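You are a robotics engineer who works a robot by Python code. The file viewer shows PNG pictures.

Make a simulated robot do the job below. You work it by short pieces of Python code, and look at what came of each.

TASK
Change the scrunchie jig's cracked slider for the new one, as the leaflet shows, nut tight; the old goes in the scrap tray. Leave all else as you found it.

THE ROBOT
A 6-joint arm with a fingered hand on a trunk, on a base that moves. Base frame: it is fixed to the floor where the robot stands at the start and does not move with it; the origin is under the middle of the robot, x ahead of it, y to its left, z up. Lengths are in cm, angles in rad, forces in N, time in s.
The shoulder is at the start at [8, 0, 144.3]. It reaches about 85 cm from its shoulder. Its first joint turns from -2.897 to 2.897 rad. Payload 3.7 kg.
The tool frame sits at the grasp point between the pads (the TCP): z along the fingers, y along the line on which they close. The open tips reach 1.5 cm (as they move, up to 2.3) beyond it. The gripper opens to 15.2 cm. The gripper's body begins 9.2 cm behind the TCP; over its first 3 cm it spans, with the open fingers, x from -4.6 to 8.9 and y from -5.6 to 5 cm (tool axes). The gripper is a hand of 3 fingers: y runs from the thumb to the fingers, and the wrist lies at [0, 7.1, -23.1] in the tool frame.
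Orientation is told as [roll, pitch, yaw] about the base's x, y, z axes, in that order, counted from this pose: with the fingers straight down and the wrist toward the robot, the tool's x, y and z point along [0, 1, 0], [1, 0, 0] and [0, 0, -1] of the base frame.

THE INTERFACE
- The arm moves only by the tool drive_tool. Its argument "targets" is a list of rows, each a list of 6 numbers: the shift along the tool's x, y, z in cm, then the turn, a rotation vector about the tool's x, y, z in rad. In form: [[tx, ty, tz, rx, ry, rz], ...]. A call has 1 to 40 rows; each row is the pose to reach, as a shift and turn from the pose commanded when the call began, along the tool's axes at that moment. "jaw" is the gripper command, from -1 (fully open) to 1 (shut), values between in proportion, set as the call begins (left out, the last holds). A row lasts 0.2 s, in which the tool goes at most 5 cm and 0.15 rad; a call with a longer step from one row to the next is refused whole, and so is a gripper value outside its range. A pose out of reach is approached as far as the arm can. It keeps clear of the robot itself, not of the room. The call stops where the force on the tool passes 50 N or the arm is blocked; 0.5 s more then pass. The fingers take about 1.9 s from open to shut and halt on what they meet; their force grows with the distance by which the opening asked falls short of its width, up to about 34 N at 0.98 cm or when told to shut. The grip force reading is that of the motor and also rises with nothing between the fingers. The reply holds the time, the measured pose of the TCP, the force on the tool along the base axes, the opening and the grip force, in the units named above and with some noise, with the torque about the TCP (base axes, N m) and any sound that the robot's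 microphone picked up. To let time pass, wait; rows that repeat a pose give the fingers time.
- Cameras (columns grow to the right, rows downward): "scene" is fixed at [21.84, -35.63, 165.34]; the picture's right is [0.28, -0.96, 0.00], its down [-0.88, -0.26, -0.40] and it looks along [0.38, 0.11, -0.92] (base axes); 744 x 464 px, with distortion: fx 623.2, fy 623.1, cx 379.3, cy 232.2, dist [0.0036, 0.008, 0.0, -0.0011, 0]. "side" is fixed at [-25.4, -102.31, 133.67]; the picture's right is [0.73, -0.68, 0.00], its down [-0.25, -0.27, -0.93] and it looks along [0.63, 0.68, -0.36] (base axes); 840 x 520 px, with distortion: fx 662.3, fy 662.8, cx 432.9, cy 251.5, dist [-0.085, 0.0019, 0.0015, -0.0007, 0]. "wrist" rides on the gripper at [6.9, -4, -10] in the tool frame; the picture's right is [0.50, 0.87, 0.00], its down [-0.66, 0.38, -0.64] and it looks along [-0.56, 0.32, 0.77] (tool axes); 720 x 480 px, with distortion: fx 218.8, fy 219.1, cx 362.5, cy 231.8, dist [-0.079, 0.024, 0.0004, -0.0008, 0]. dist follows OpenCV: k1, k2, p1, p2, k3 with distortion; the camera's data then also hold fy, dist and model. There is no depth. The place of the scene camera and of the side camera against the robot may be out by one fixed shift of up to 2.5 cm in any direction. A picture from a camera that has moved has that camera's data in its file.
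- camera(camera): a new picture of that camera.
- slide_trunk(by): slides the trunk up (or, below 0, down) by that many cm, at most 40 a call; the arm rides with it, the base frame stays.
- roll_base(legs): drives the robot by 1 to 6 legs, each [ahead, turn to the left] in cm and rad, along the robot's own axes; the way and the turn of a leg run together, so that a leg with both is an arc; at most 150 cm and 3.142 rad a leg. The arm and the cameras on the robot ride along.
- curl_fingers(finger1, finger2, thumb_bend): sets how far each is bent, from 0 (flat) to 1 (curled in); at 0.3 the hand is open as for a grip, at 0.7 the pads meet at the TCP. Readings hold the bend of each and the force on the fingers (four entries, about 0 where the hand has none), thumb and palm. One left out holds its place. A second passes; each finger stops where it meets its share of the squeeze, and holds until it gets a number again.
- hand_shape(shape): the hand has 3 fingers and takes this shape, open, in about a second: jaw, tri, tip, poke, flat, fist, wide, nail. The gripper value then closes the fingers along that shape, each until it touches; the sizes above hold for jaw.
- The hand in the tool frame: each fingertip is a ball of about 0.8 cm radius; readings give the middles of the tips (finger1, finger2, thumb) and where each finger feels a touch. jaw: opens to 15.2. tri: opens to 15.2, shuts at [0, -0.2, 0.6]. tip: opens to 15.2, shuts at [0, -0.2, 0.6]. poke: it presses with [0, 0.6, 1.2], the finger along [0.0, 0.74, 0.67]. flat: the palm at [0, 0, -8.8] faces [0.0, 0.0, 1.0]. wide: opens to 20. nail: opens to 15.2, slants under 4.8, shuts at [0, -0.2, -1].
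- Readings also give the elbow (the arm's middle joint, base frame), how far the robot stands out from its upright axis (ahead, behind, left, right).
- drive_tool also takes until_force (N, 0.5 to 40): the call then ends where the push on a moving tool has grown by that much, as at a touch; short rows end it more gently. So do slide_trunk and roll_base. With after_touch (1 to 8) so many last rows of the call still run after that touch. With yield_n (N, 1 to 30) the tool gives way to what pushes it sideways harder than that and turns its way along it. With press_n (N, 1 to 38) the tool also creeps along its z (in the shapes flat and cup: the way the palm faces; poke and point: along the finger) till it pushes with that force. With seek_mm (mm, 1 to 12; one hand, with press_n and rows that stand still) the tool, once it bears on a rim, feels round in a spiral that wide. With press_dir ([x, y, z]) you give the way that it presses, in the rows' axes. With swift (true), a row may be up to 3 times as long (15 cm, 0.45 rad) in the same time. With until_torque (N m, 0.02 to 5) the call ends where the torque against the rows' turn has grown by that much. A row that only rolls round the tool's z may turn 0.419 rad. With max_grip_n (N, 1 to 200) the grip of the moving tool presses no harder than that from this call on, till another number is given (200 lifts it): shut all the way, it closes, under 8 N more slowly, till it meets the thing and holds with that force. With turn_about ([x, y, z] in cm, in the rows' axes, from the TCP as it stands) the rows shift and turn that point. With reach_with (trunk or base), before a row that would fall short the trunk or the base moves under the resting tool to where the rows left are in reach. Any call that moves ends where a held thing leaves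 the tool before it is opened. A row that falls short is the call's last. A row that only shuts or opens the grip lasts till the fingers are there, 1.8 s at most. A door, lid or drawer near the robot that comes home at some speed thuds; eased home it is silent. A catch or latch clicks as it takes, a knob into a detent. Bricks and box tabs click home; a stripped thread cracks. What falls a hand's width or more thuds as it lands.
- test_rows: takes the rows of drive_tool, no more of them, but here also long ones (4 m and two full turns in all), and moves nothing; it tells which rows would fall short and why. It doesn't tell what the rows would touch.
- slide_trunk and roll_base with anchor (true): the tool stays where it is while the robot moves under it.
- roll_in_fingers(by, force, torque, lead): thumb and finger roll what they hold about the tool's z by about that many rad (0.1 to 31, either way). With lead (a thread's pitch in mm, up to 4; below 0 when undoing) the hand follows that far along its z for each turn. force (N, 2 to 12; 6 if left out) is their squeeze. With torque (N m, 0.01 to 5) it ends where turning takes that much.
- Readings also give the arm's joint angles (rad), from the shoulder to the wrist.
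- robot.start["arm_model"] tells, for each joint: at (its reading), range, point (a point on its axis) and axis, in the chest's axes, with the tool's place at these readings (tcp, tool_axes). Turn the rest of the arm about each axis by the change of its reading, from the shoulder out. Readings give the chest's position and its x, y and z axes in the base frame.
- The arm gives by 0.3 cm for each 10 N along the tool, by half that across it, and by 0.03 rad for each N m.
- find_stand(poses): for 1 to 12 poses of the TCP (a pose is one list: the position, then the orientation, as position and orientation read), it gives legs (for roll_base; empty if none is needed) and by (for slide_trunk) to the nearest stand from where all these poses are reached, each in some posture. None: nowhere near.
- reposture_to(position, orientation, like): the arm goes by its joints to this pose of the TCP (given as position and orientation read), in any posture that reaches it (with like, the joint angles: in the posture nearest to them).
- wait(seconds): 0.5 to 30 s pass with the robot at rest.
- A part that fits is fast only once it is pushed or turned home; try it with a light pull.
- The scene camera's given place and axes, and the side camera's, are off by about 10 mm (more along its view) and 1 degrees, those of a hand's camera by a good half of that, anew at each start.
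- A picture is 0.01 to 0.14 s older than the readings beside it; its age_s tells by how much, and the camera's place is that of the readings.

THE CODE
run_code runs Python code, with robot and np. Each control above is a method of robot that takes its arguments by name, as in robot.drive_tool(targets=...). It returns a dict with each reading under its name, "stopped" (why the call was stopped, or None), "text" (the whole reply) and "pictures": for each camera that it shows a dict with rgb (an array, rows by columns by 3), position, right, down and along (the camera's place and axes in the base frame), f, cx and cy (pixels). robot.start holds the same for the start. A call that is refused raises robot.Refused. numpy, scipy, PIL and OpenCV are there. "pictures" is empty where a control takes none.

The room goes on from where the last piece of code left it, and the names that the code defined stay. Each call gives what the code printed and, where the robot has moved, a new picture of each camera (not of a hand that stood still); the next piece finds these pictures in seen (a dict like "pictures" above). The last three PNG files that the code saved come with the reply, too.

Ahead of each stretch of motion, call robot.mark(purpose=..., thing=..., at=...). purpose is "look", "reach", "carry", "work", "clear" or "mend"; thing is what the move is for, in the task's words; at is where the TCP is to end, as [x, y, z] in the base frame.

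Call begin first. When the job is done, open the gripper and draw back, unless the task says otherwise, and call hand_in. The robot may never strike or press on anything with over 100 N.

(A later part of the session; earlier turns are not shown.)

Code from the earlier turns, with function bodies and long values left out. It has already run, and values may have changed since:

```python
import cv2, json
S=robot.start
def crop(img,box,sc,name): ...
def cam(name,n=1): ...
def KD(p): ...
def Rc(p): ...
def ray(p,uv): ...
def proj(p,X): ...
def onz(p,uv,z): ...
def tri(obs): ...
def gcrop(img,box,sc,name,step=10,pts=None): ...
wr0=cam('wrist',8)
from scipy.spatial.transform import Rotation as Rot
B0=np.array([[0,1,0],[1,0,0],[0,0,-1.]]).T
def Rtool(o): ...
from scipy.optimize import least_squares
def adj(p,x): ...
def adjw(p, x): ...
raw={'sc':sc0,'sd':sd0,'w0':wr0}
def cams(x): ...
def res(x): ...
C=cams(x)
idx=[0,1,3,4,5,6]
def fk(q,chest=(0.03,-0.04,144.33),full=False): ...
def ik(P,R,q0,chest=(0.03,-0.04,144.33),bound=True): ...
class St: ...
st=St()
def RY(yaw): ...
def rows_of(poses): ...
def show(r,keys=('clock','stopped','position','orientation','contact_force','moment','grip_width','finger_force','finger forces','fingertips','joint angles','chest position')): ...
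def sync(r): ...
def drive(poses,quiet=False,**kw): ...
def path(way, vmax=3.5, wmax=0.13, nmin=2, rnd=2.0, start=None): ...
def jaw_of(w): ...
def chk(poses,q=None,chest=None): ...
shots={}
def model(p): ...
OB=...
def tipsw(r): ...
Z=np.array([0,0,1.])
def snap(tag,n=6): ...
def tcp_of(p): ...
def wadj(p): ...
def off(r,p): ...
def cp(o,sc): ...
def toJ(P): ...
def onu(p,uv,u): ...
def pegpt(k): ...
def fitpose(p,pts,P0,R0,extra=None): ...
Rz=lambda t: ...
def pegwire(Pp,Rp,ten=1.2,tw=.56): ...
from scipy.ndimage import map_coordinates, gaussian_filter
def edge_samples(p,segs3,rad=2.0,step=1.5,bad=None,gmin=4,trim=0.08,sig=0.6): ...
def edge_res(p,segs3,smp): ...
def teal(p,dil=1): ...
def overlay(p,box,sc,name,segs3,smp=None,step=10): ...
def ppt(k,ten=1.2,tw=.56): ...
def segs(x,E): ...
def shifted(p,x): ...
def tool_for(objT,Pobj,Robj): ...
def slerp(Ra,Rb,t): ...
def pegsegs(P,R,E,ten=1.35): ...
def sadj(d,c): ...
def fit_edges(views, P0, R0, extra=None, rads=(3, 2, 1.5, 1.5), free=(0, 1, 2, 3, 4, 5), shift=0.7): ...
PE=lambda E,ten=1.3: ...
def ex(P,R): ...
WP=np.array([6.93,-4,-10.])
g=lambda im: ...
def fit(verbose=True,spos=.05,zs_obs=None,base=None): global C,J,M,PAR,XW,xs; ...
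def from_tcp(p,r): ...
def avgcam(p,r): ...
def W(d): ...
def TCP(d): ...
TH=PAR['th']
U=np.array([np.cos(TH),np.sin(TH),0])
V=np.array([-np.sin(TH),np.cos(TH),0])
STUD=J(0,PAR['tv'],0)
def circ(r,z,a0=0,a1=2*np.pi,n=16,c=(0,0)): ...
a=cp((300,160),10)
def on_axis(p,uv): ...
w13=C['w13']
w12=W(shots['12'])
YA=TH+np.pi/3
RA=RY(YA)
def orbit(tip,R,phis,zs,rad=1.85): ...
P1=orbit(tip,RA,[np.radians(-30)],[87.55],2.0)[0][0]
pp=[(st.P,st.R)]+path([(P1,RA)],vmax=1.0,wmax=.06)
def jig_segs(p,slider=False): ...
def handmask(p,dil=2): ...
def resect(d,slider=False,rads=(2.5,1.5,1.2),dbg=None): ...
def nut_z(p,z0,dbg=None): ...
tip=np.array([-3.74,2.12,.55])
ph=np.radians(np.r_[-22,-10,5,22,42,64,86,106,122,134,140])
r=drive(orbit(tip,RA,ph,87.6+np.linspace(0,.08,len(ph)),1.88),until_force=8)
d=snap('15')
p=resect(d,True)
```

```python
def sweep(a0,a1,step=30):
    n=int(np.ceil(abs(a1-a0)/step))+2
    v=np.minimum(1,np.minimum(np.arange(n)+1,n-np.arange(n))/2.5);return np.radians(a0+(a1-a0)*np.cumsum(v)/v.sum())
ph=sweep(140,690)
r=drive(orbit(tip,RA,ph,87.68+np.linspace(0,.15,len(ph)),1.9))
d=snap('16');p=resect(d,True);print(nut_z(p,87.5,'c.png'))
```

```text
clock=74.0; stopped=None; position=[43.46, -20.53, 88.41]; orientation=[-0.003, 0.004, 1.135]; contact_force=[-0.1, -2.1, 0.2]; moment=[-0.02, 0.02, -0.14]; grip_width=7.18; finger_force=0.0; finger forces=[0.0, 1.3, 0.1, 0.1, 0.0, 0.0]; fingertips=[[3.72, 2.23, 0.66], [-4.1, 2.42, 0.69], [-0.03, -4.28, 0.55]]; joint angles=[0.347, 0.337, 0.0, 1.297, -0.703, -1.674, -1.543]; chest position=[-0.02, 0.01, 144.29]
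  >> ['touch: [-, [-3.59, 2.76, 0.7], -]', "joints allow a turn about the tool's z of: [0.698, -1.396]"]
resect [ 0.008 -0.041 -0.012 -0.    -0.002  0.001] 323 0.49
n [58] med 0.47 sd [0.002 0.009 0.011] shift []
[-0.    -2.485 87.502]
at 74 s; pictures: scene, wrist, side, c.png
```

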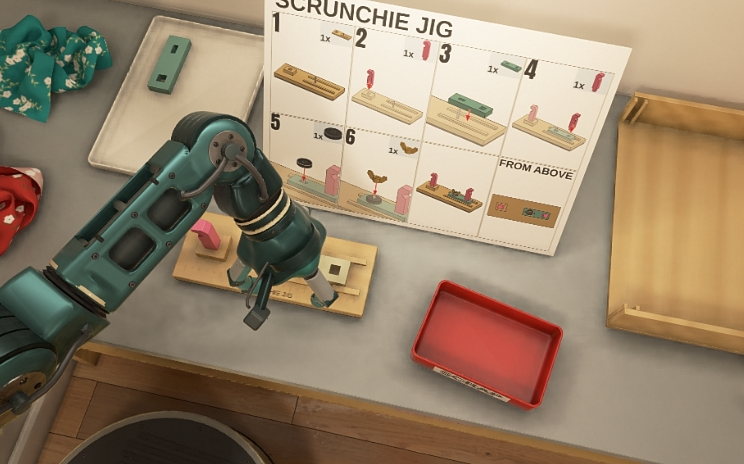

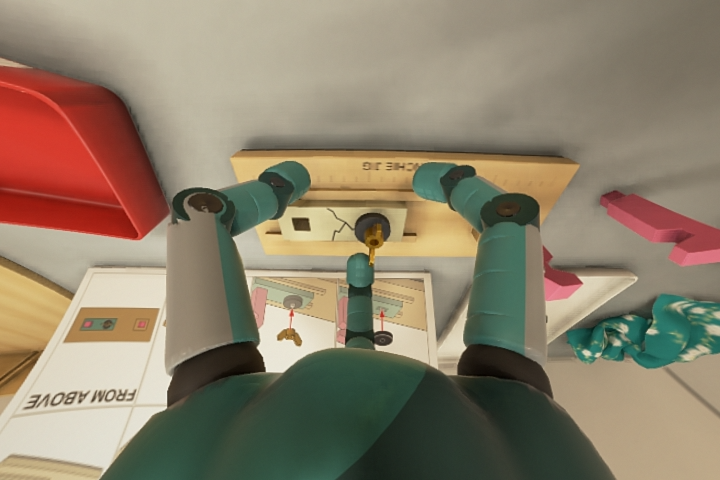

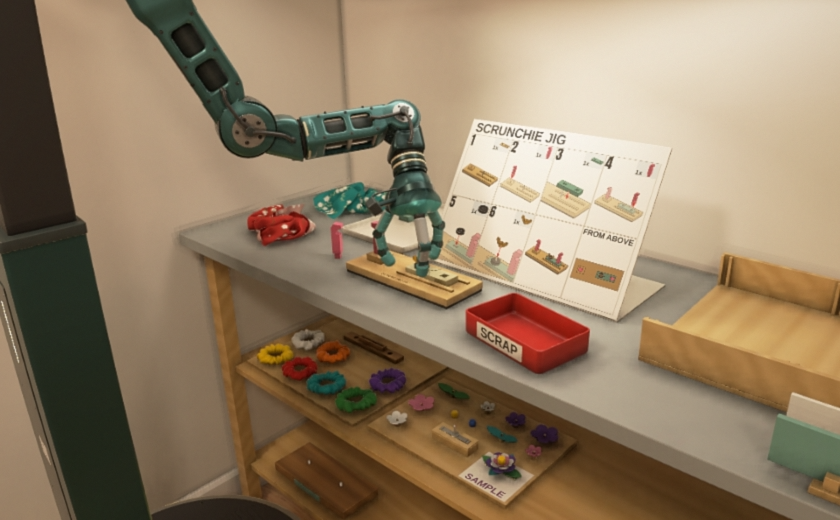

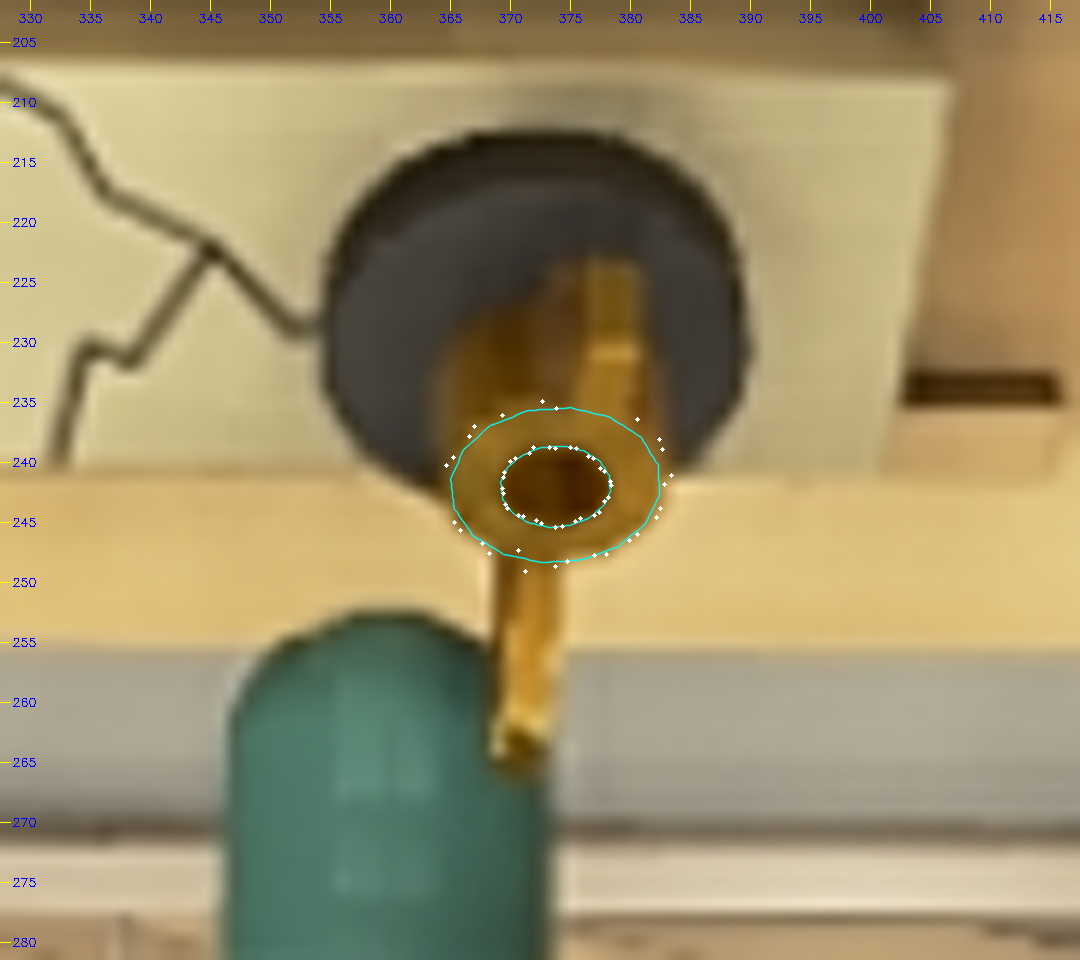

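```python
def prof(p,u,v=0,zs=np.arange(85.3,88.4,.05)):
    uv=proj(p,[J(u,PAR['tv']+v,z) for z in zs]);im=p['rgb'].astype(float)
    return [(round(float(z),2),*[int(map_coordinates(im[...,c],[[q[1]],[q[0]]],order=1)[0]) for c in range(3)]) for z,q in zip(zs,uv)]
for t in('10','12','13','16'):
    p=resect(shots[t],True)
    print(t,'washer side',[(z,R_) for z,R_,G_,B_ in prof(p,-1.39,-.03,np.arange(85.3,86.5,.07))])
    print(t,'hub side',[(z,R_-B_) for z,R_,G_,B_ in prof(p,-.66,-.03,np.arange(85.9,87.7,.07))])
    print(t,'stud',[(z,B_) for z,R_,G_,B_ in prof(p,.22,-.03,np.arange(86.2,87.5,.07))])
gcrop(shots['15']['side']['rgb'],(400,240,445,280),24,'b.png',5)
gcrop(shots['10']['wrist']['rgb'],(345,175,380,210),30,'a.png',5)
gcrop(shots['10']['wrist']['rgb'],(250,245,420,325),8,'c.png',10)
```

```text
resect [ 0.042  0.038  0.    -0.     0.001  0.   ] 410 0.41
10 washer side [(85.3, 149), (85.37, 146), (85.44, 144), (85.51, 140), (85.58, 127), (85.65, 114), (85.72, 98), (85.79, 79), (85.86, 59), (85.93, 56), (86.0, 57), (86.07, 58), (86.14, 58), (86.21, 59), (86.28, 63), (86.35, 68), (86.42, 72), (86.49, 74)]
10 hub side [(85.9, 12), (85.97, 13), (86.04, 17), (86.11, 22), (86.18, 29), (86.25, 39), (86.32, 49), (86.39, 59), (86.46, 67), (86.53, 73), (86.6, 77), (86.67, 80), (86.74, 82), (86.81, 83), (86.88, 84), (86.95, 86), (87.02, 89), (87.09, 94), (87.16, 97), (87.23, 102), (87.3, 105), (87.37, 106), (87.44, 107), (87.51, 104), (87.58, 102), (87.65, 96)]
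10 stud [(86.2, 46), (86.27, 57), (86.34, 75), (86.41, 92), (86.48, 99), (86.55, 101), (86.62, 101), (86.69, 100), (86.76, 93), (86.83, 72), (86.9, 52), (86.97, 41), (87.04, 30), (87.11, 25), (87.18, 20), (87.25, 17), (87.32, 13), (87.39, 16), (87.46, 20)]
resect [ 0.056  0.042 -0.022 -0.    -0.002  0.001] 403 0.44
12 washer side [(85.3, 110), (85.37, 110), (85.44, 111), (85.51, 112), (85.58, 97), (85.65, 76), (85.72, 61), (85.79, 48), (85.86, 47), (85.93, 48), (86.0, 49), (86.07, 50), (86.14, 53), (86.21, 56), (86.28, 61), (86.35, 58), (86.42, 47), (86.49, 40)]
12 hub side [(85.9, 6), (85.97, 7), (86.04, 9), (86.11, 13), (86.18, 18), (86.25, 29), (86.32, 40), (86.39, 51), (86.46, 60), (86.53, 67), (86.6, 70), (86.67, 72), (86.74, 72), (86.81, 73), (86.88, 72), (86.95, 75), (87.02, 78), (87.09, 84), (87.16, 92), (87.23, 99), (87.3, 100), (87.37, 96), (87.44, 87), (87.51, 79), (87.58, 72), (87.65, 65)]
12 stud [(86.2, 5), (86.27, 9), (86.34, 14), (86.41, 21), (86.48, 28), (86.55, 32), (86.62, 38), (86.69, 49), (86.76, 47), (86.83, 40), (86.9, 30), (86.97, 22), (87.04, 15), (87.11, 12), (87.18, 10), (87.25, 9), (87.32, 9), (87.39, 11), (87.46, 14)]
resect [ 0.037  0.1   -0.039 -0.003 -0.001 -0.001] 427 0.34
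13 washer side [(85.3, 123), (85.37, 122), (85.44, 122), (85.51, 123), (85.58, 123), (85.65, 115), (85.72, 108), (85.79, 88), (85.86, 66), (85.93, 59), (86.0, 56), (86.07, 56), (86.14, 58), (86.21, 58), (86.28, 59), (86.35, 62), (86.42, 65), (86.49, 54)]
13 hub side [(85.9, 5), (85.97, 6), (86.04, 6), (86.11, 7), (86.18, 7), (86.25, 9), (86.32, 13), (86.39, 17), (86.46, 21), (86.53, 25), (86.6, 30), (86.67, 34), (86.74, 37), (86.81, 40), (86.88, 42), (86.95, 42), (87.02, 44), (87.09, 47), (87.16, 58), (87.23, 75), (87.3, 81), (87.37, 85), (87.44, 81), (87.51, 78), (87.58, 74), (87.65, 70)]
13 stud [(86.2, 6), (86.27, 10), (86.34, 19), (86.41, 29), (86.48, 43), (86.55, 51), (86.62, 53), (86.69, 52), (86.76, 48), (86.83, 42), (86.9, 36), (86.97, 28), (87.04, 23), (87.11, 19), (87.18, 18), (87.25, 16), (87.32, 14), (87.39, 13), (87.46, 14)]
resect [ 0.008 -0.041 -0.012 -0.    -0.002  0.001] 323 0.49
16 washer side [(85.3, 154), (85.37, 147), (85.44, 145), (85.51, 144), (85.58, 142), (85.65, 133), (85.72, 119), (85.79, 88), (85.86, 49), (85.93, 44), (86.0, 44), (86.07, 46), (86.14, 48), (86.21, 48), (86.28, 53), (86.35, 62), (86.42, 64), (86.49, 63)]
16 hub side [(85.9, 10), (85.97, 12), (86.04, 14), (86.11, 17), (86.18, 23), (86.25, 30), (86.32, 35), (86.39, 41), (86.46, 46), (86.53, 50), (86.6, 53), (86.67, 56), (86.74, 59), (86.81, 61), (86.88, 63), (86.95, 64), (87.02, 66), (87.09, 68), (87.16, 70), (87.23, 72), (87.3, 74), (87.37, 76), (87.44, 81), (87.51, 88), (87.58, 95), (87.65, 101)]
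16 stud [(86.2, 27), (86.27, 25), (86.34, 20), (86.41, 23), (86.48, 27), (86.55, 32), (86.62, 34), (86.69, 32), (86.76, 31), (86.83, 27), (86.9, 14), (86.97, 5), (87.04, 0), (87.11, 1), (87.18, 1), (87.25, 2), (87.32, 1), (87.39, 1), (87.46, 0)]
at 74 s; pictures: b.png, a.png, c.png
```

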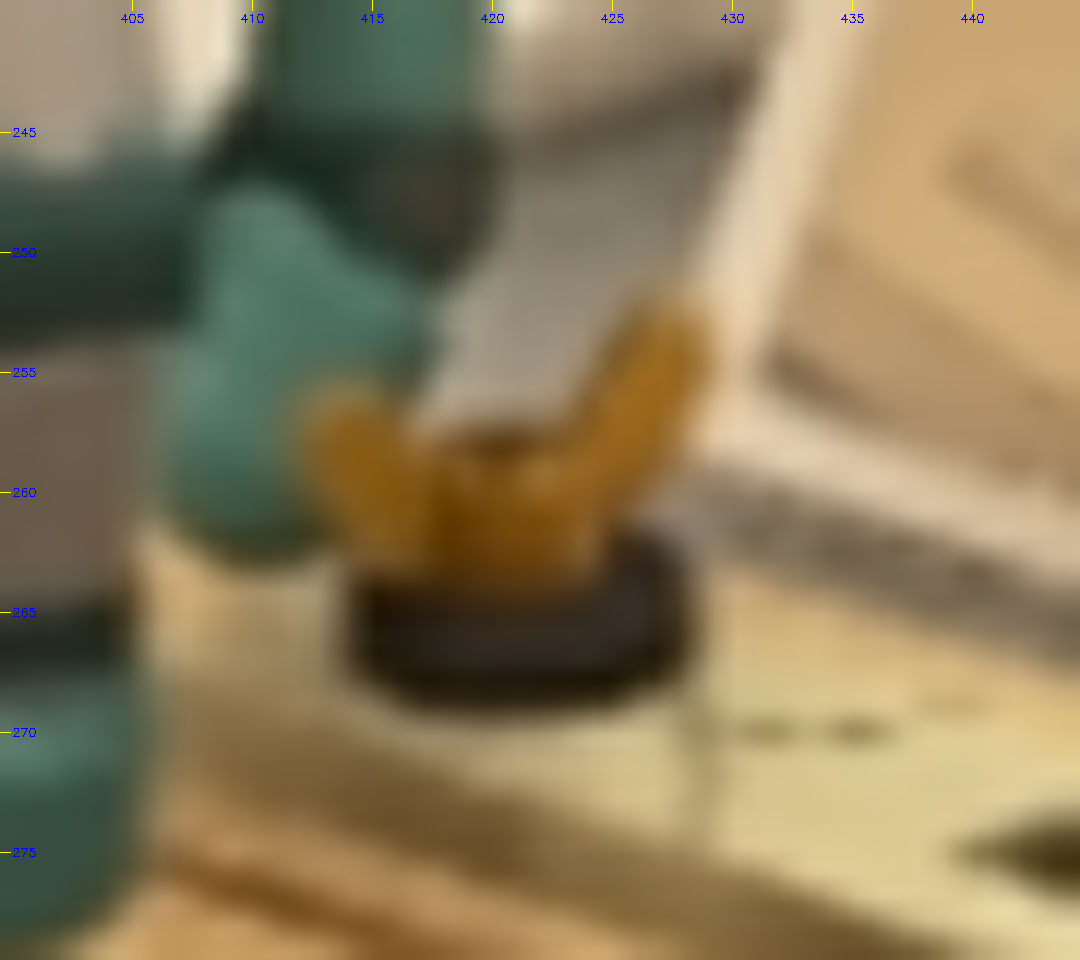

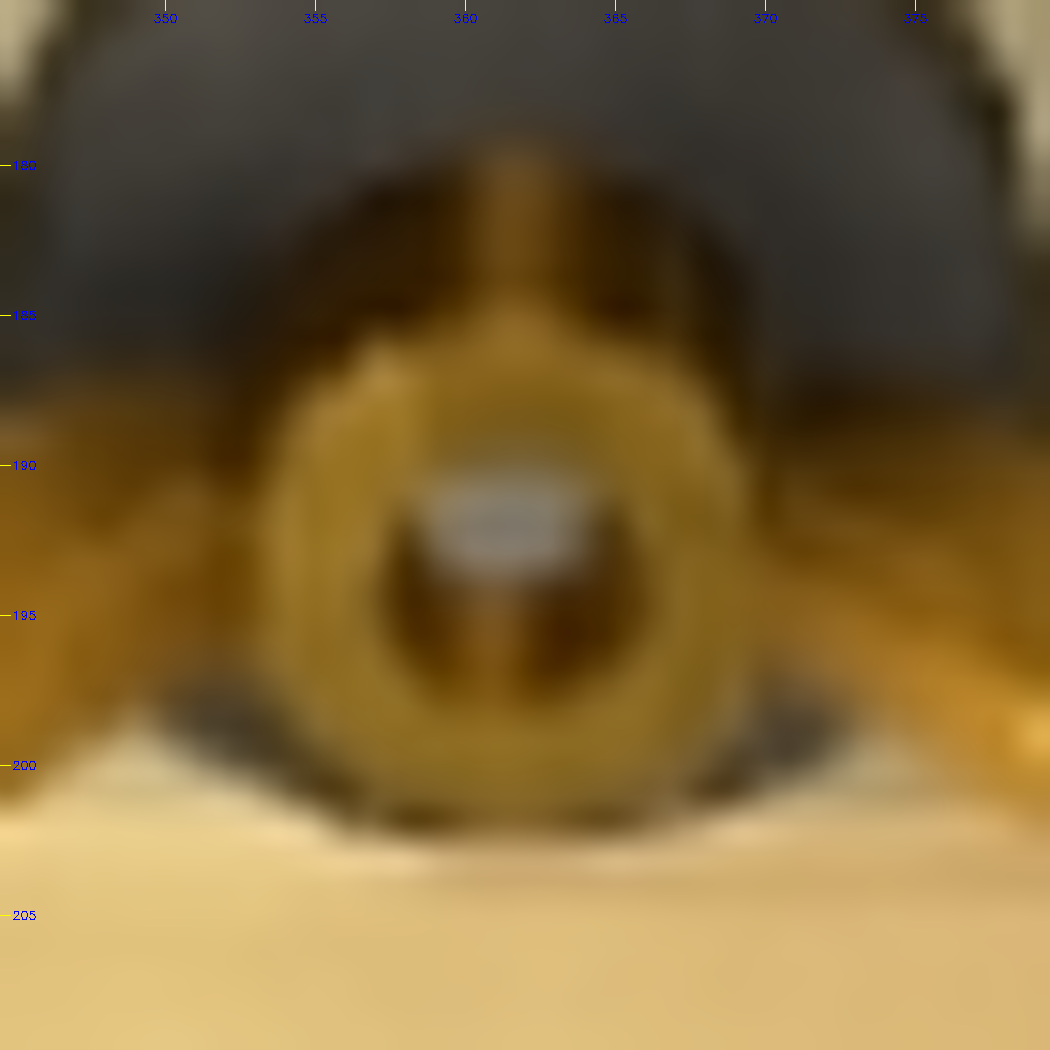

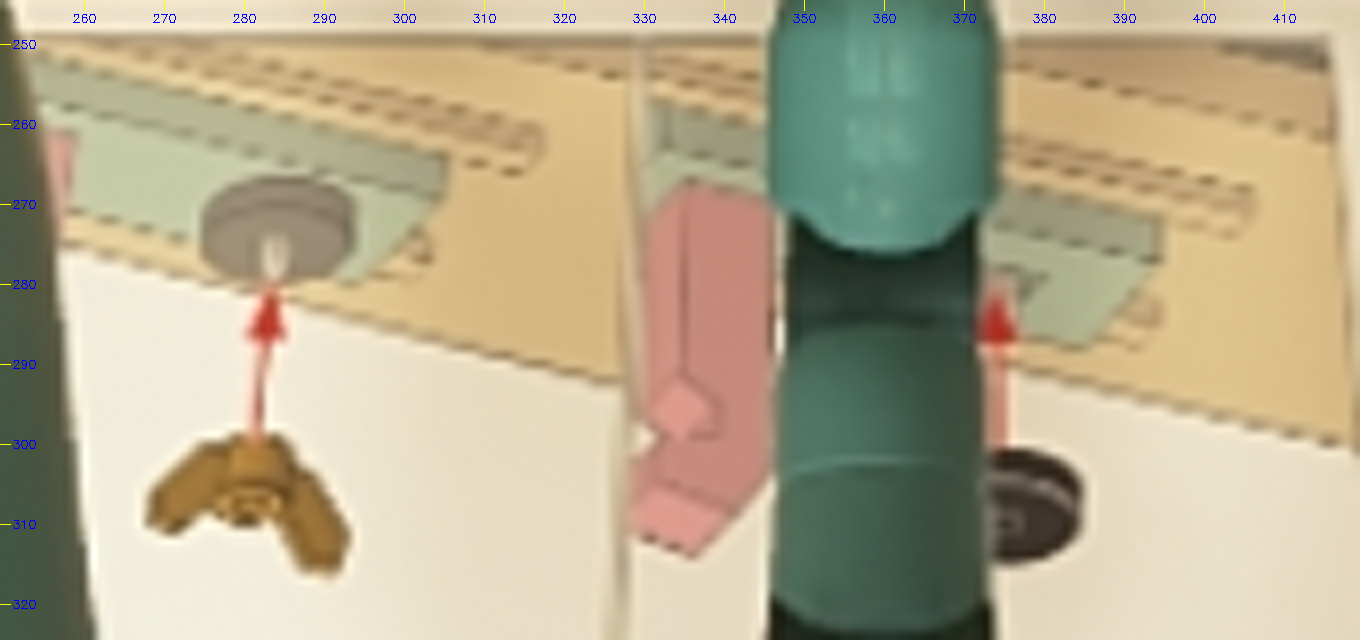

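```python
ph=sweep(-30,472)
rad=np.r_[1.8,1.72,np.full(len(ph)-2,1.7)]
pp=[orbit(tip,RA,[f],[z],q)[0] for f,z,q in zip(ph,87.83+np.linspace(0,.12,len(ph)),rad)]
r=drive(pp)
d=snap('17');p=resect(d,True);print(nut_z(p,87.64,'c.png'))
gcrop(d['side']['rgb'],(400,240,445,280),24,'b.png',5)
```

```text
clock=78.2; stopped=None; position=[40.97, -17.92, 88.34]; orientation=[-0.002, 0.004, 1.139]; contact_force=[1.0, 1.2, -1.0]; moment=[0.01, 0.0, 0.02]; grip_width=7.06; finger_force=0.0; finger forces=[0.0, 1.9, 0.0, 0.0, 0.0, 0.0]; fingertips=[[3.72, 2.23, 0.66], [-3.81, 2.16, 0.56], [-0.03, -4.28, 0.55]]; joint angles=[0.312, 0.234, 0.0, 1.452, -0.707, -1.735, -1.552]; chest position=[0.04, 0.07, 144.29]
  >> ['touch: [-, [-3.64, 1.47, 0.59], -]', "joints allow a turn about the tool's z of: [0.524, -1.396]"]
resect [ 0.059 -0.016  0.011 -0.    -0.003 -0.002] 193 0.33
n [55] med 0.71 sd [0.002 0.012 0.012] shift []
[ 0.    -2.467 87.647]
at 78 s; pictures: scene, wrist, side, c.png, b.png
```

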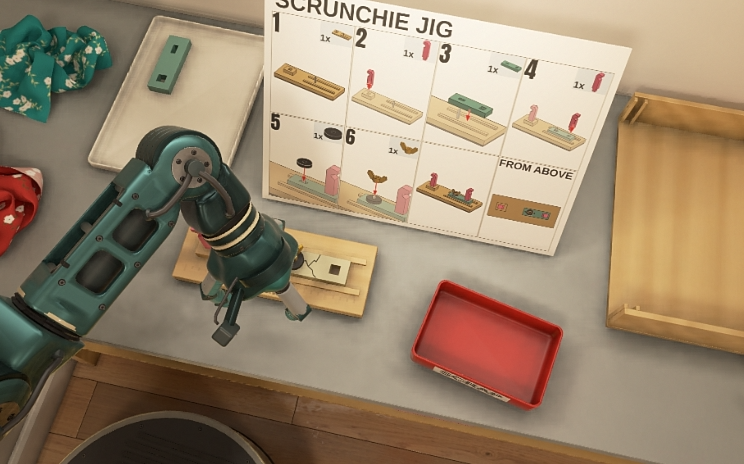

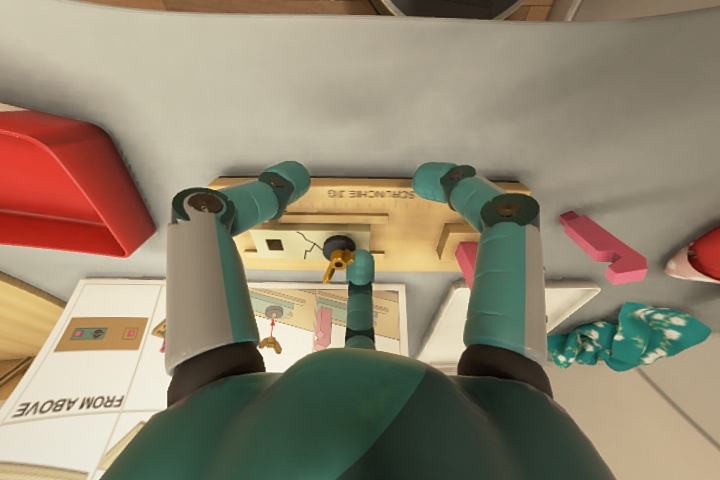

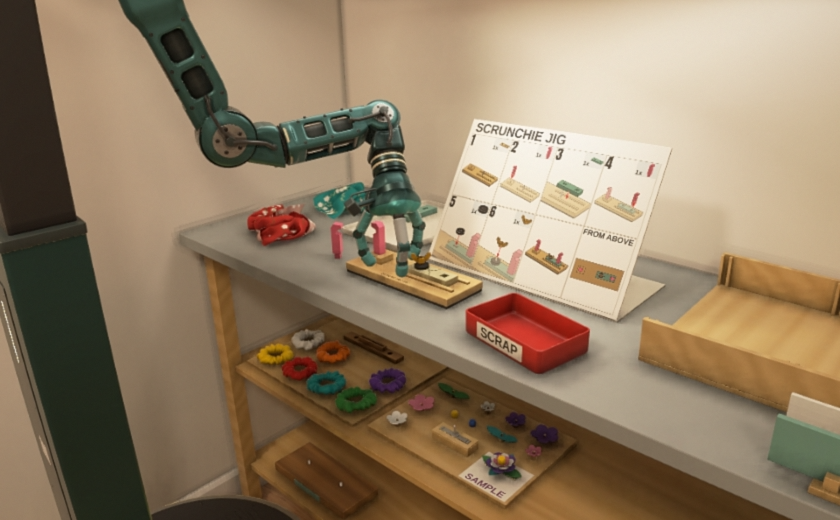

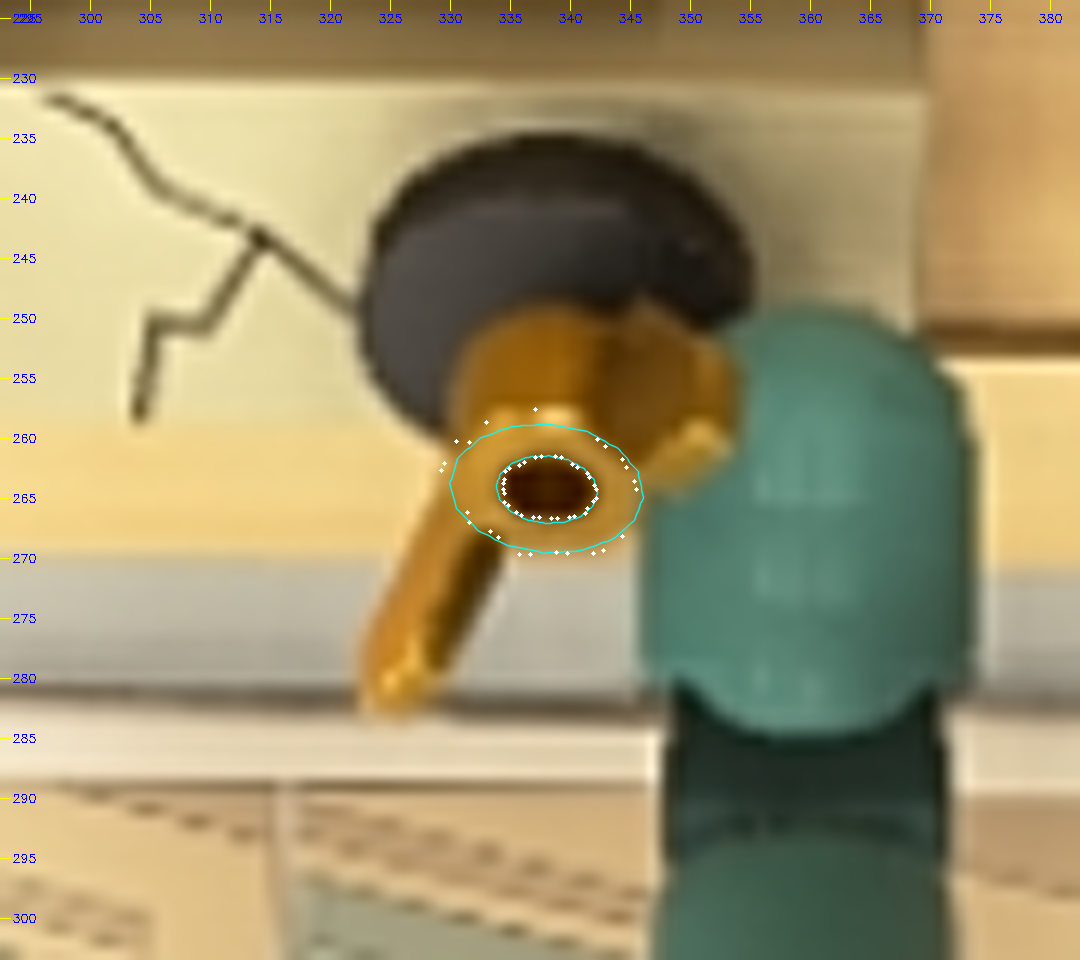

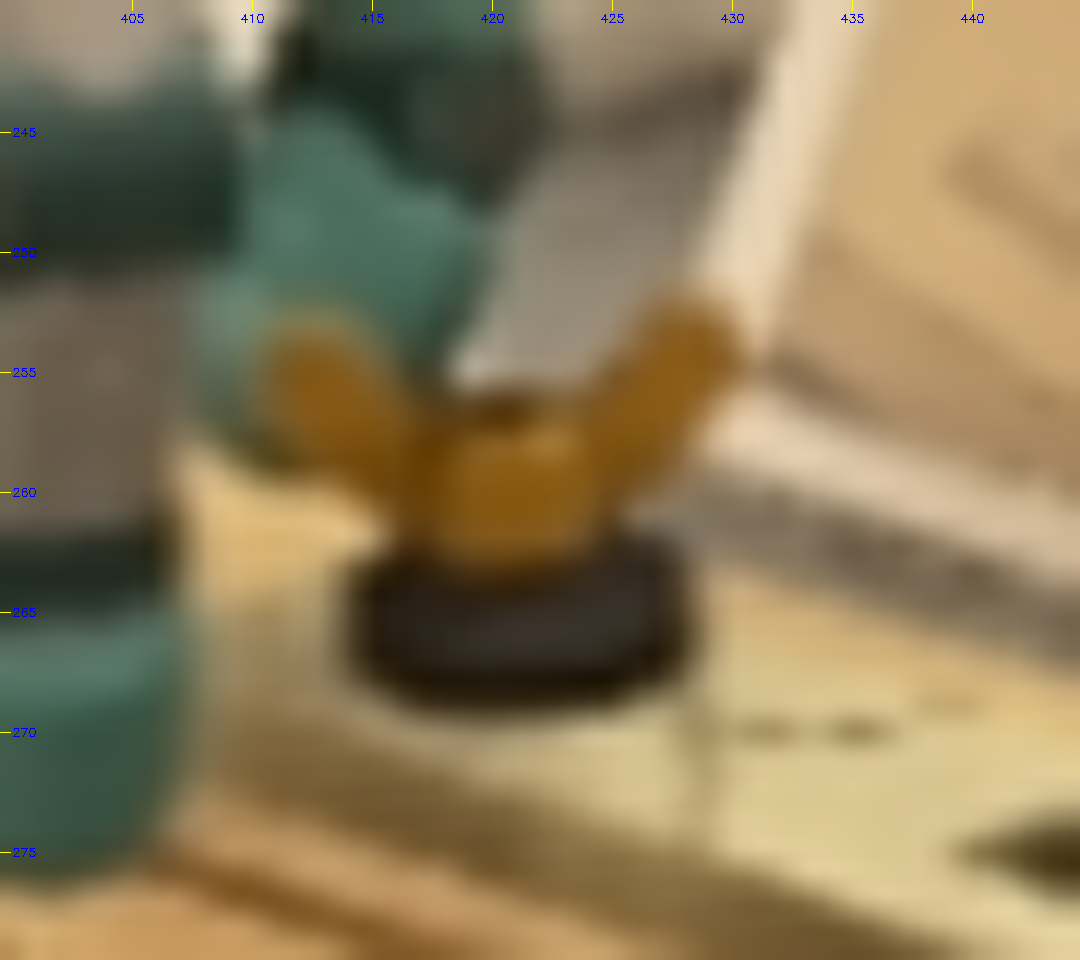

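```python
def wing_angle(p,zh,guess):
    # wing tips' top, from the brass silhouette: best overlap of a simple wing model
    i=p['rgb'].astype(float); br=((i[...,0]-i[...,2])/(i[...,0]+10)>0.62)&(i[...,0]>45)
    best=[]
    for a_ in np.radians(np.arange(guess-40,guess+40,1.)):
        pts=[STUD+s*x_*(np.cos(a_)*U+np.sin(a_)*V)+(zh+z_)*Z for s in(-1,1) for x_,z_ in((1.1,0),(1.3,.2),(1.4,.45),(1.6,.5),(1.6,.7),(1.3,.7),(1.7,.6))]
        uv=proj(p,pts); best.append(map_coordinates(gaussian_filter(br.astype(float),1.2),[uv[:,1],uv[:,0]],order=1).mean())
    return guess-40+int(np.argmax(best)),round(max(best),2)
print(wing_angle(p,87.65,150))
for dz in(0,3.5):
    for y in(15,20,25,140,145,150):
        q,e=ik(STUD+88*Z,RY(np.radians(y)),[.3,.4,0,1.2,-.6,-1.7,-1.5],(0.03,-0.04,144.33+dz),bound=False);print(dz,y,q[idx],round(e,2))
def nutpose(yaw,z,single=180,dl=.25):
    # TCP set back from the axis, away from the single finger (direction yaw+single)
    a_=yaw+np.radians(single); return STUD+z*Z-dl*np.array([np.cos(a_),np.sin(a_),0]),RY(yaw)
Pn,Rn=nutpose(YA,88.05)
robot.mark(purpose='reach',thing="wing nut",at=Pn.round(2).tolist())
pp=path([(STUD-3.3*U+2.3*V+88.4*Z,RA),(STUD-1.3*U+1.3*V+88.2*Z,RA),(Pn,Rn)],vmax=1.6,rnd=.6)
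r=drive(pp)
d=snap('18');p=resect(d,True);print(nut_z(p,87.64,'c.png'),wing_angle(p,87.65,150),toJ(TCP(d)[0])-toJ(Pn))
```

```text
(142, np.float64(0.9))
0 15 [ 0.372  0.628  0.779 -0.425 -1.967 -0.686] 0.0
0 20 [ 0.362  0.608  0.817 -0.468 -1.951 -0.769] 0.0
0 25 [ 0.352  0.587  0.856 -0.509 -1.93  -0.851] 0.0
0 140 [ 0.426  0.175  1.518 -0.204 -1.023 -2.824] 0.0
0 145 [ 0.443  0.171  1.523 -0.127 -1.007 -2.944] 0.0
0 150 [ 0.46   0.169  1.526 -0.048 -0.999 -3.067] 0.0
3.5 15 [ 0.372  0.759  0.366 -0.394 -1.709 -0.57 ] 0.0
3.5 20 [ 0.362  0.708  0.476 -0.439 -1.734 -0.659] 0.0
3.5 25 [ 0.352  0.669  0.556 -0.481 -1.738 -0.743] 0.0
3.5 140 [ 0.426  0.184  1.373 -0.224 -0.89  -2.788] 0.0
3.5 145 [ 0.443  0.18   1.379 -0.141 -0.873 -2.921] 0.0
3.5 150 [ 0.46   0.177  1.382 -0.053 -0.863 -3.058] 0.0
clock=80.0; stopped=None; position=[46.28, -19.01, 87.96]; orientation=[-0.002, 0.004, 1.139]; contact_force=[-0.1, -0.6, 0.0]; moment=[0.01, 0.02, -0.02]; grip_width=7.0; finger_force=0.0; finger forces=[0.1, 0.0, 0.0, 0.1, 0.0, 0.0]; fingertips=[[3.72, 2.23, 0.66], [-3.69, 2.2, 0.62], [-0.03, -4.28, 0.55]]; joint angles=[0.297, 0.412, 0.0, 1.162, -0.696, -1.66, -1.466]; chest position=[0.01, 0.04, 144.29]
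  >> ["joints allow a turn about the tool's z of: [4.538, -1.396]"]
resect [-0.01  -0.086 -0.021 -0.001 -0.001 -0.001] 423 0.47
n [57] med 0.52 sd [0.002 0.008 0.011] shift []
[-0.    -2.48  87.679] (141, np.float64(0.97)) [ 0.067  0.139 -0.111]
at 80 s; pictures: scene, wrist, side, c.png
```

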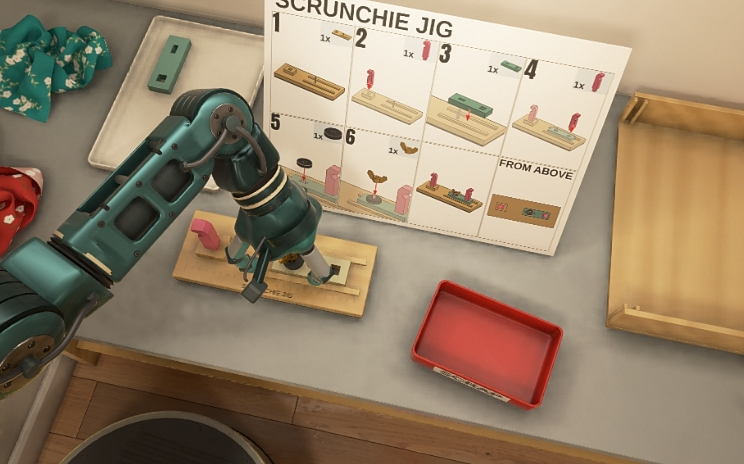

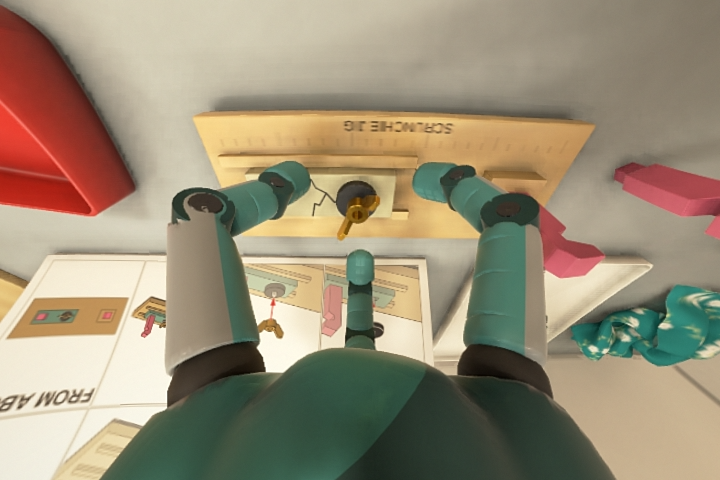

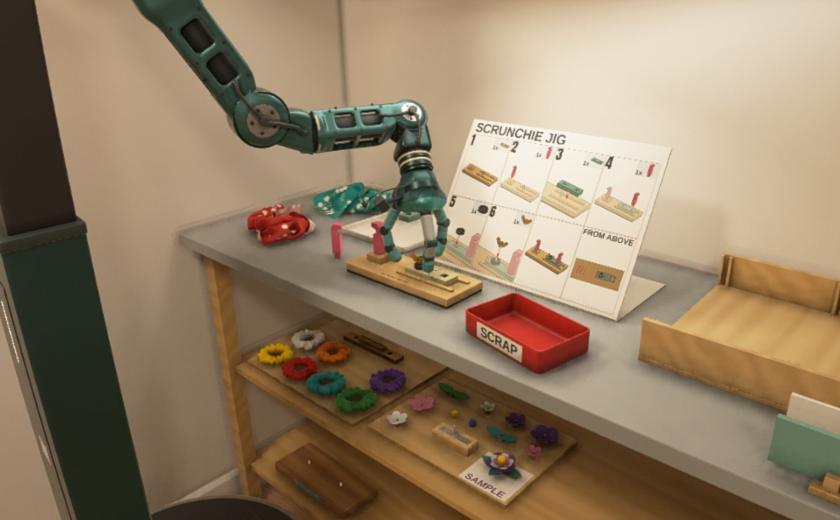

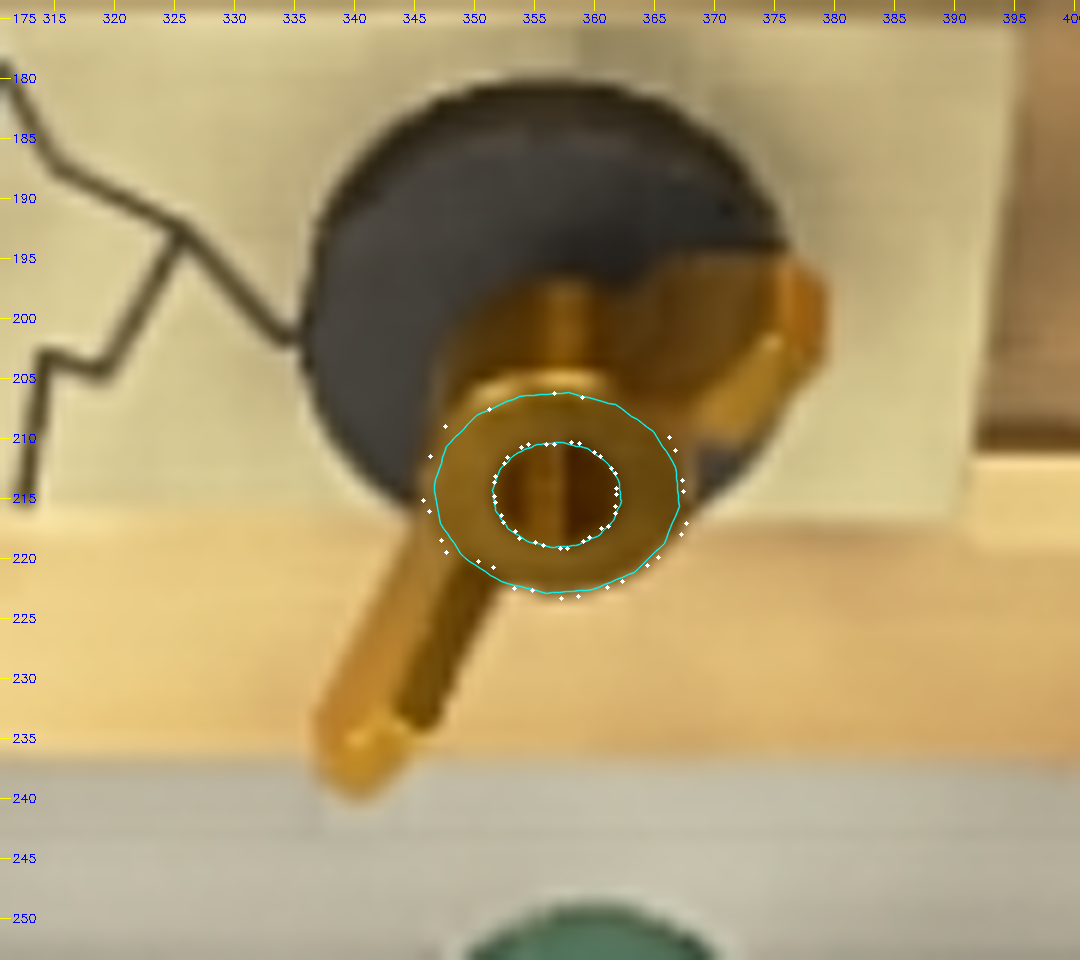

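```python
def tool_from(d,p):
    p0=W(d);P,R=TCP(d);dR=Rc(p).T@Rc(p0); dR=Rot.from_matrix(dR).as_matrix()
    return np.array(p['position'])+dR@(P-p0['position']),Rot.from_matrix(dR@R).as_matrix()
def yaw_of(R): return Rot.from_matrix(R@B0.T).as_euler('xyz')
def setpose(d,p,rot=False):
    P,R=tool_from(d,p);print('pose',toJ(P),yaw_of(R),'was',toJ(st.P),yaw_of(st.R));st.P=P
    if rot: st.R=R
setpose(d,p)
y0=np.radians(56.5)
robot.mark(purpose='work',thing="wing nut: last turns off the stud",at=(STUD+88.5*Z).round(2).tolist())
Pn,Rn=nutpose(y0,88.05)
r=drive(path([(Pn,Rn)],wmax=.06)+[(Pn,Rn)]*3,jaw=1,max_grip_n=6)
if r['finger_force']<4: r=drive([(Pn,Rn)]*4)
d=snap('19');p=resect(d,True);print(nut_z(p,87.64,'c.png'),wing_angle(p,87.65,145),toJ(tool_from(d,p)[0])-toJ(Pn))
```

```text
pose [ 0.186 -2.201 87.927] [-0.003  0.003  1.138] was [ 0.125 -2.242 88.05 ] [0.    0.    1.139]
clock=82.1; stopped=None; position=[46.12, -19.21, 88.21]; orientation=[-0.004, 0.002, 0.991]; contact_force=[0.1, -0.1, 0.1]; moment=[-0.02, 0.02, -0.01]; grip_width=1.49; finger_force=0.0; finger forces=[0.8, 0.1, 0.0, 0.0, 0.9, 0.1]; fingertips=[[1.3, 0.76, 0.72], [-1.46, 0.92, 0.7], [-0.04, -1.52, 0.61]]; joint angles=[0.302, 0.443, 0.0, 1.115, -0.682, -1.737, -1.347]; chest position=[-0.01, 0.05, 144.3]
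  >> ['mean force: [-0.04, 0.22, 0.25]', 'touch: [[1.21, -0.03, 0.69], -, [-0.11, -0.92, 0.62]]', "joints allow a turn about the tool's z of: [4.363, -1.571]"]
clock=83.1; stopped=None; position=[46.04, -19.06, 88.06]; orientation=[-0.004, 0.002, 0.989]; contact_force=[0.5, 1.9, -0.4]; moment=[0.01, -0.03, -0.05]; grip_width=0.96; finger_force=5.5; finger forces=[6.5, 6.1, 0.0, 0.0, 6.6, 0.0]; fingertips=[[0.94, 0.55, 0.68], [-1.1, 0.55, 0.67], [0.03, -1.51, 0.6]]; joint angles=[0.302, 0.443, 0.0, 1.115, -0.681, -1.737, -1.346]; chest position=[0.09, 0.09, 144.28]
  >> ['mean force: [0.37, 1.77, 0.79]', 'touch: [[0.6, 0.05, 0.73], [-0.55, 0.2, 0.62], [-0.08, -0.9, 0.61]]', "joints allow a turn about the tool's z of: [4.363, -1.571]"]
resect [ 0.104  0.026 -0.017 -0.003 -0.001  0.001] 403 0.39
n [39] med 0.36 sd [0.002 0.008 0.013] shift []
[-0.    -2.457 87.665] (142, np.float64(0.89)) [-0.031  0.108  0.03 ]
at 83 s; pictures: scene, wrist, side, c.png
```

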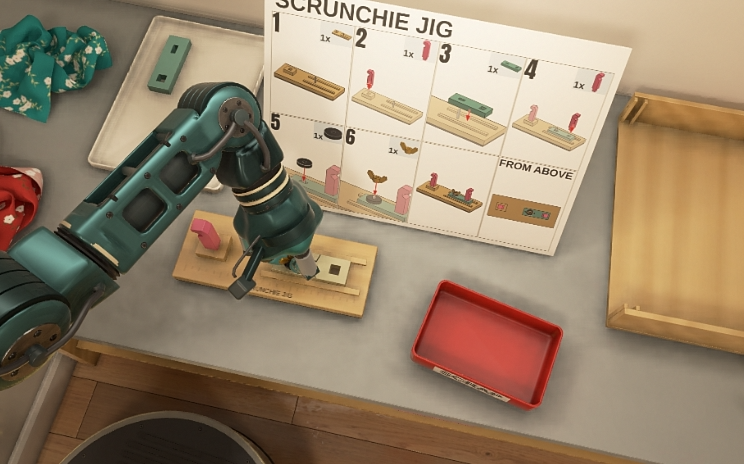

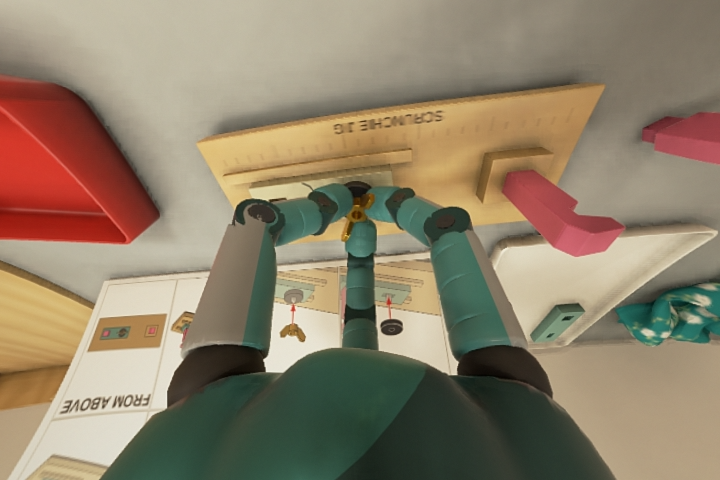

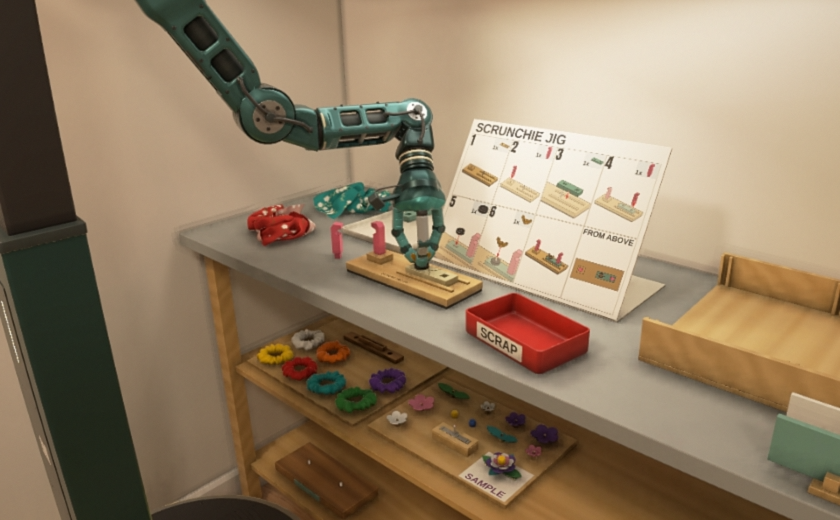

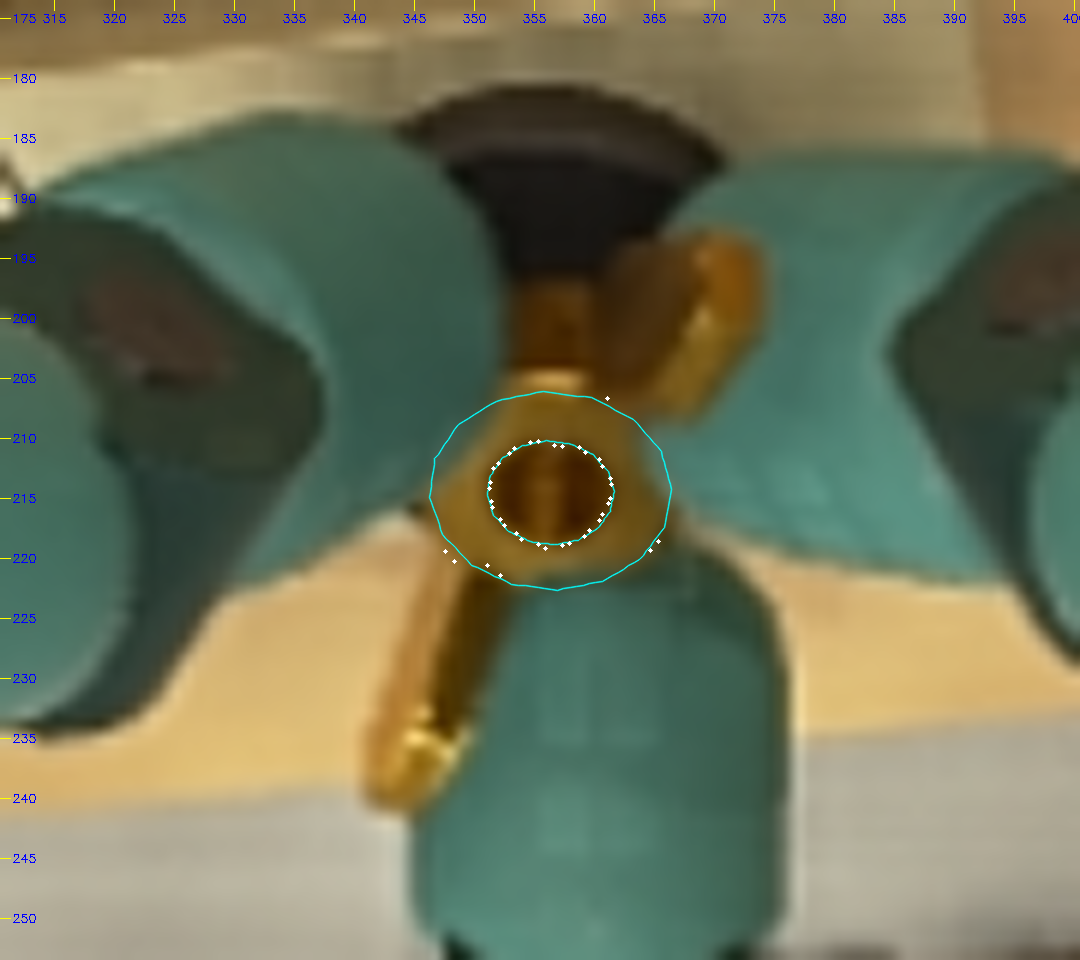

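```python
def turn(y0,y1,z0,z1,single=180,dl=.3,w=.14,off=np.zeros(3)):
    n=int(np.ceil(abs(y1-y0)/w))+2
    v=np.minimum(1,np.minimum(np.arange(n)+1,n-np.arange(n))/2.5);s=np.cumsum(v)/v.sum()
    return [(nutpose(y0+(y1-y0)*t,z0+(z1-z0)*t,single,dl)[0]+off,RY(y0+(y1-y0)*t)) for t in s]
y1=np.radians(141)
pp=turn(y0,y1,88.05,88.1)
pp+=[(pp[-1][0]+z*Z,pp[-1][1]) for z in(.1,.2,.3,.3,.3)]
r=drive(pp)
d=snap('20');p=resect(d,True,dbg='a.png');print(nut_z(p,87.75,'c.png'),wing_angle(p,87.7,226),toJ(tool_from(d,p)[0])-toJ(st.P))
gcrop(d['side']['rgb'],(400,240,445,280),24,'b.png',5)
```

```text
clock=87.2; stopped=None; position=[45.64, -19.21, 88.22]; orientation=[0.001, 0.004, 2.46]; contact_force=[1.2, -2.2, -3.8]; moment=[0.02, 0.01, -0.02]; grip_width=0.91; finger_force=5.5; finger forces=[4.3, 4.0, 0.0, 0.0, 8.2, 0.0]; fingertips=[[0.94, 0.55, 0.68], [-1.05, 0.54, 0.58], [0.02, -1.69, 0.71]]; joint angles=[0.424, 0.159, 0.0, 1.552, -0.194, -1.033, -2.845]; chest position=[0.04, -0.1, 144.25]
  >> ['mean force: [1.47, -2.77, -3.21]', 'touch: [[0.5, -0.03, 0.67], [-0.67, 0.05, 0.63], [-0.1, -1.1, 0.71]]', "joints allow a turn about the tool's z of: [2.094, 0.0]"]
resect [ 0.138 -0.048 -0.044  0.005  0.008  0.003] 364 0.34
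n [35] med 0.68 sd [0.004 0.044 0.065] shift []
[-0.    -2.57  87.732] (223, np.float64(0.59)) [-0.124 -0.013 -0.172]
at 87 s; pictures: scene, wrist, side, a.png, c.png, b.png
```

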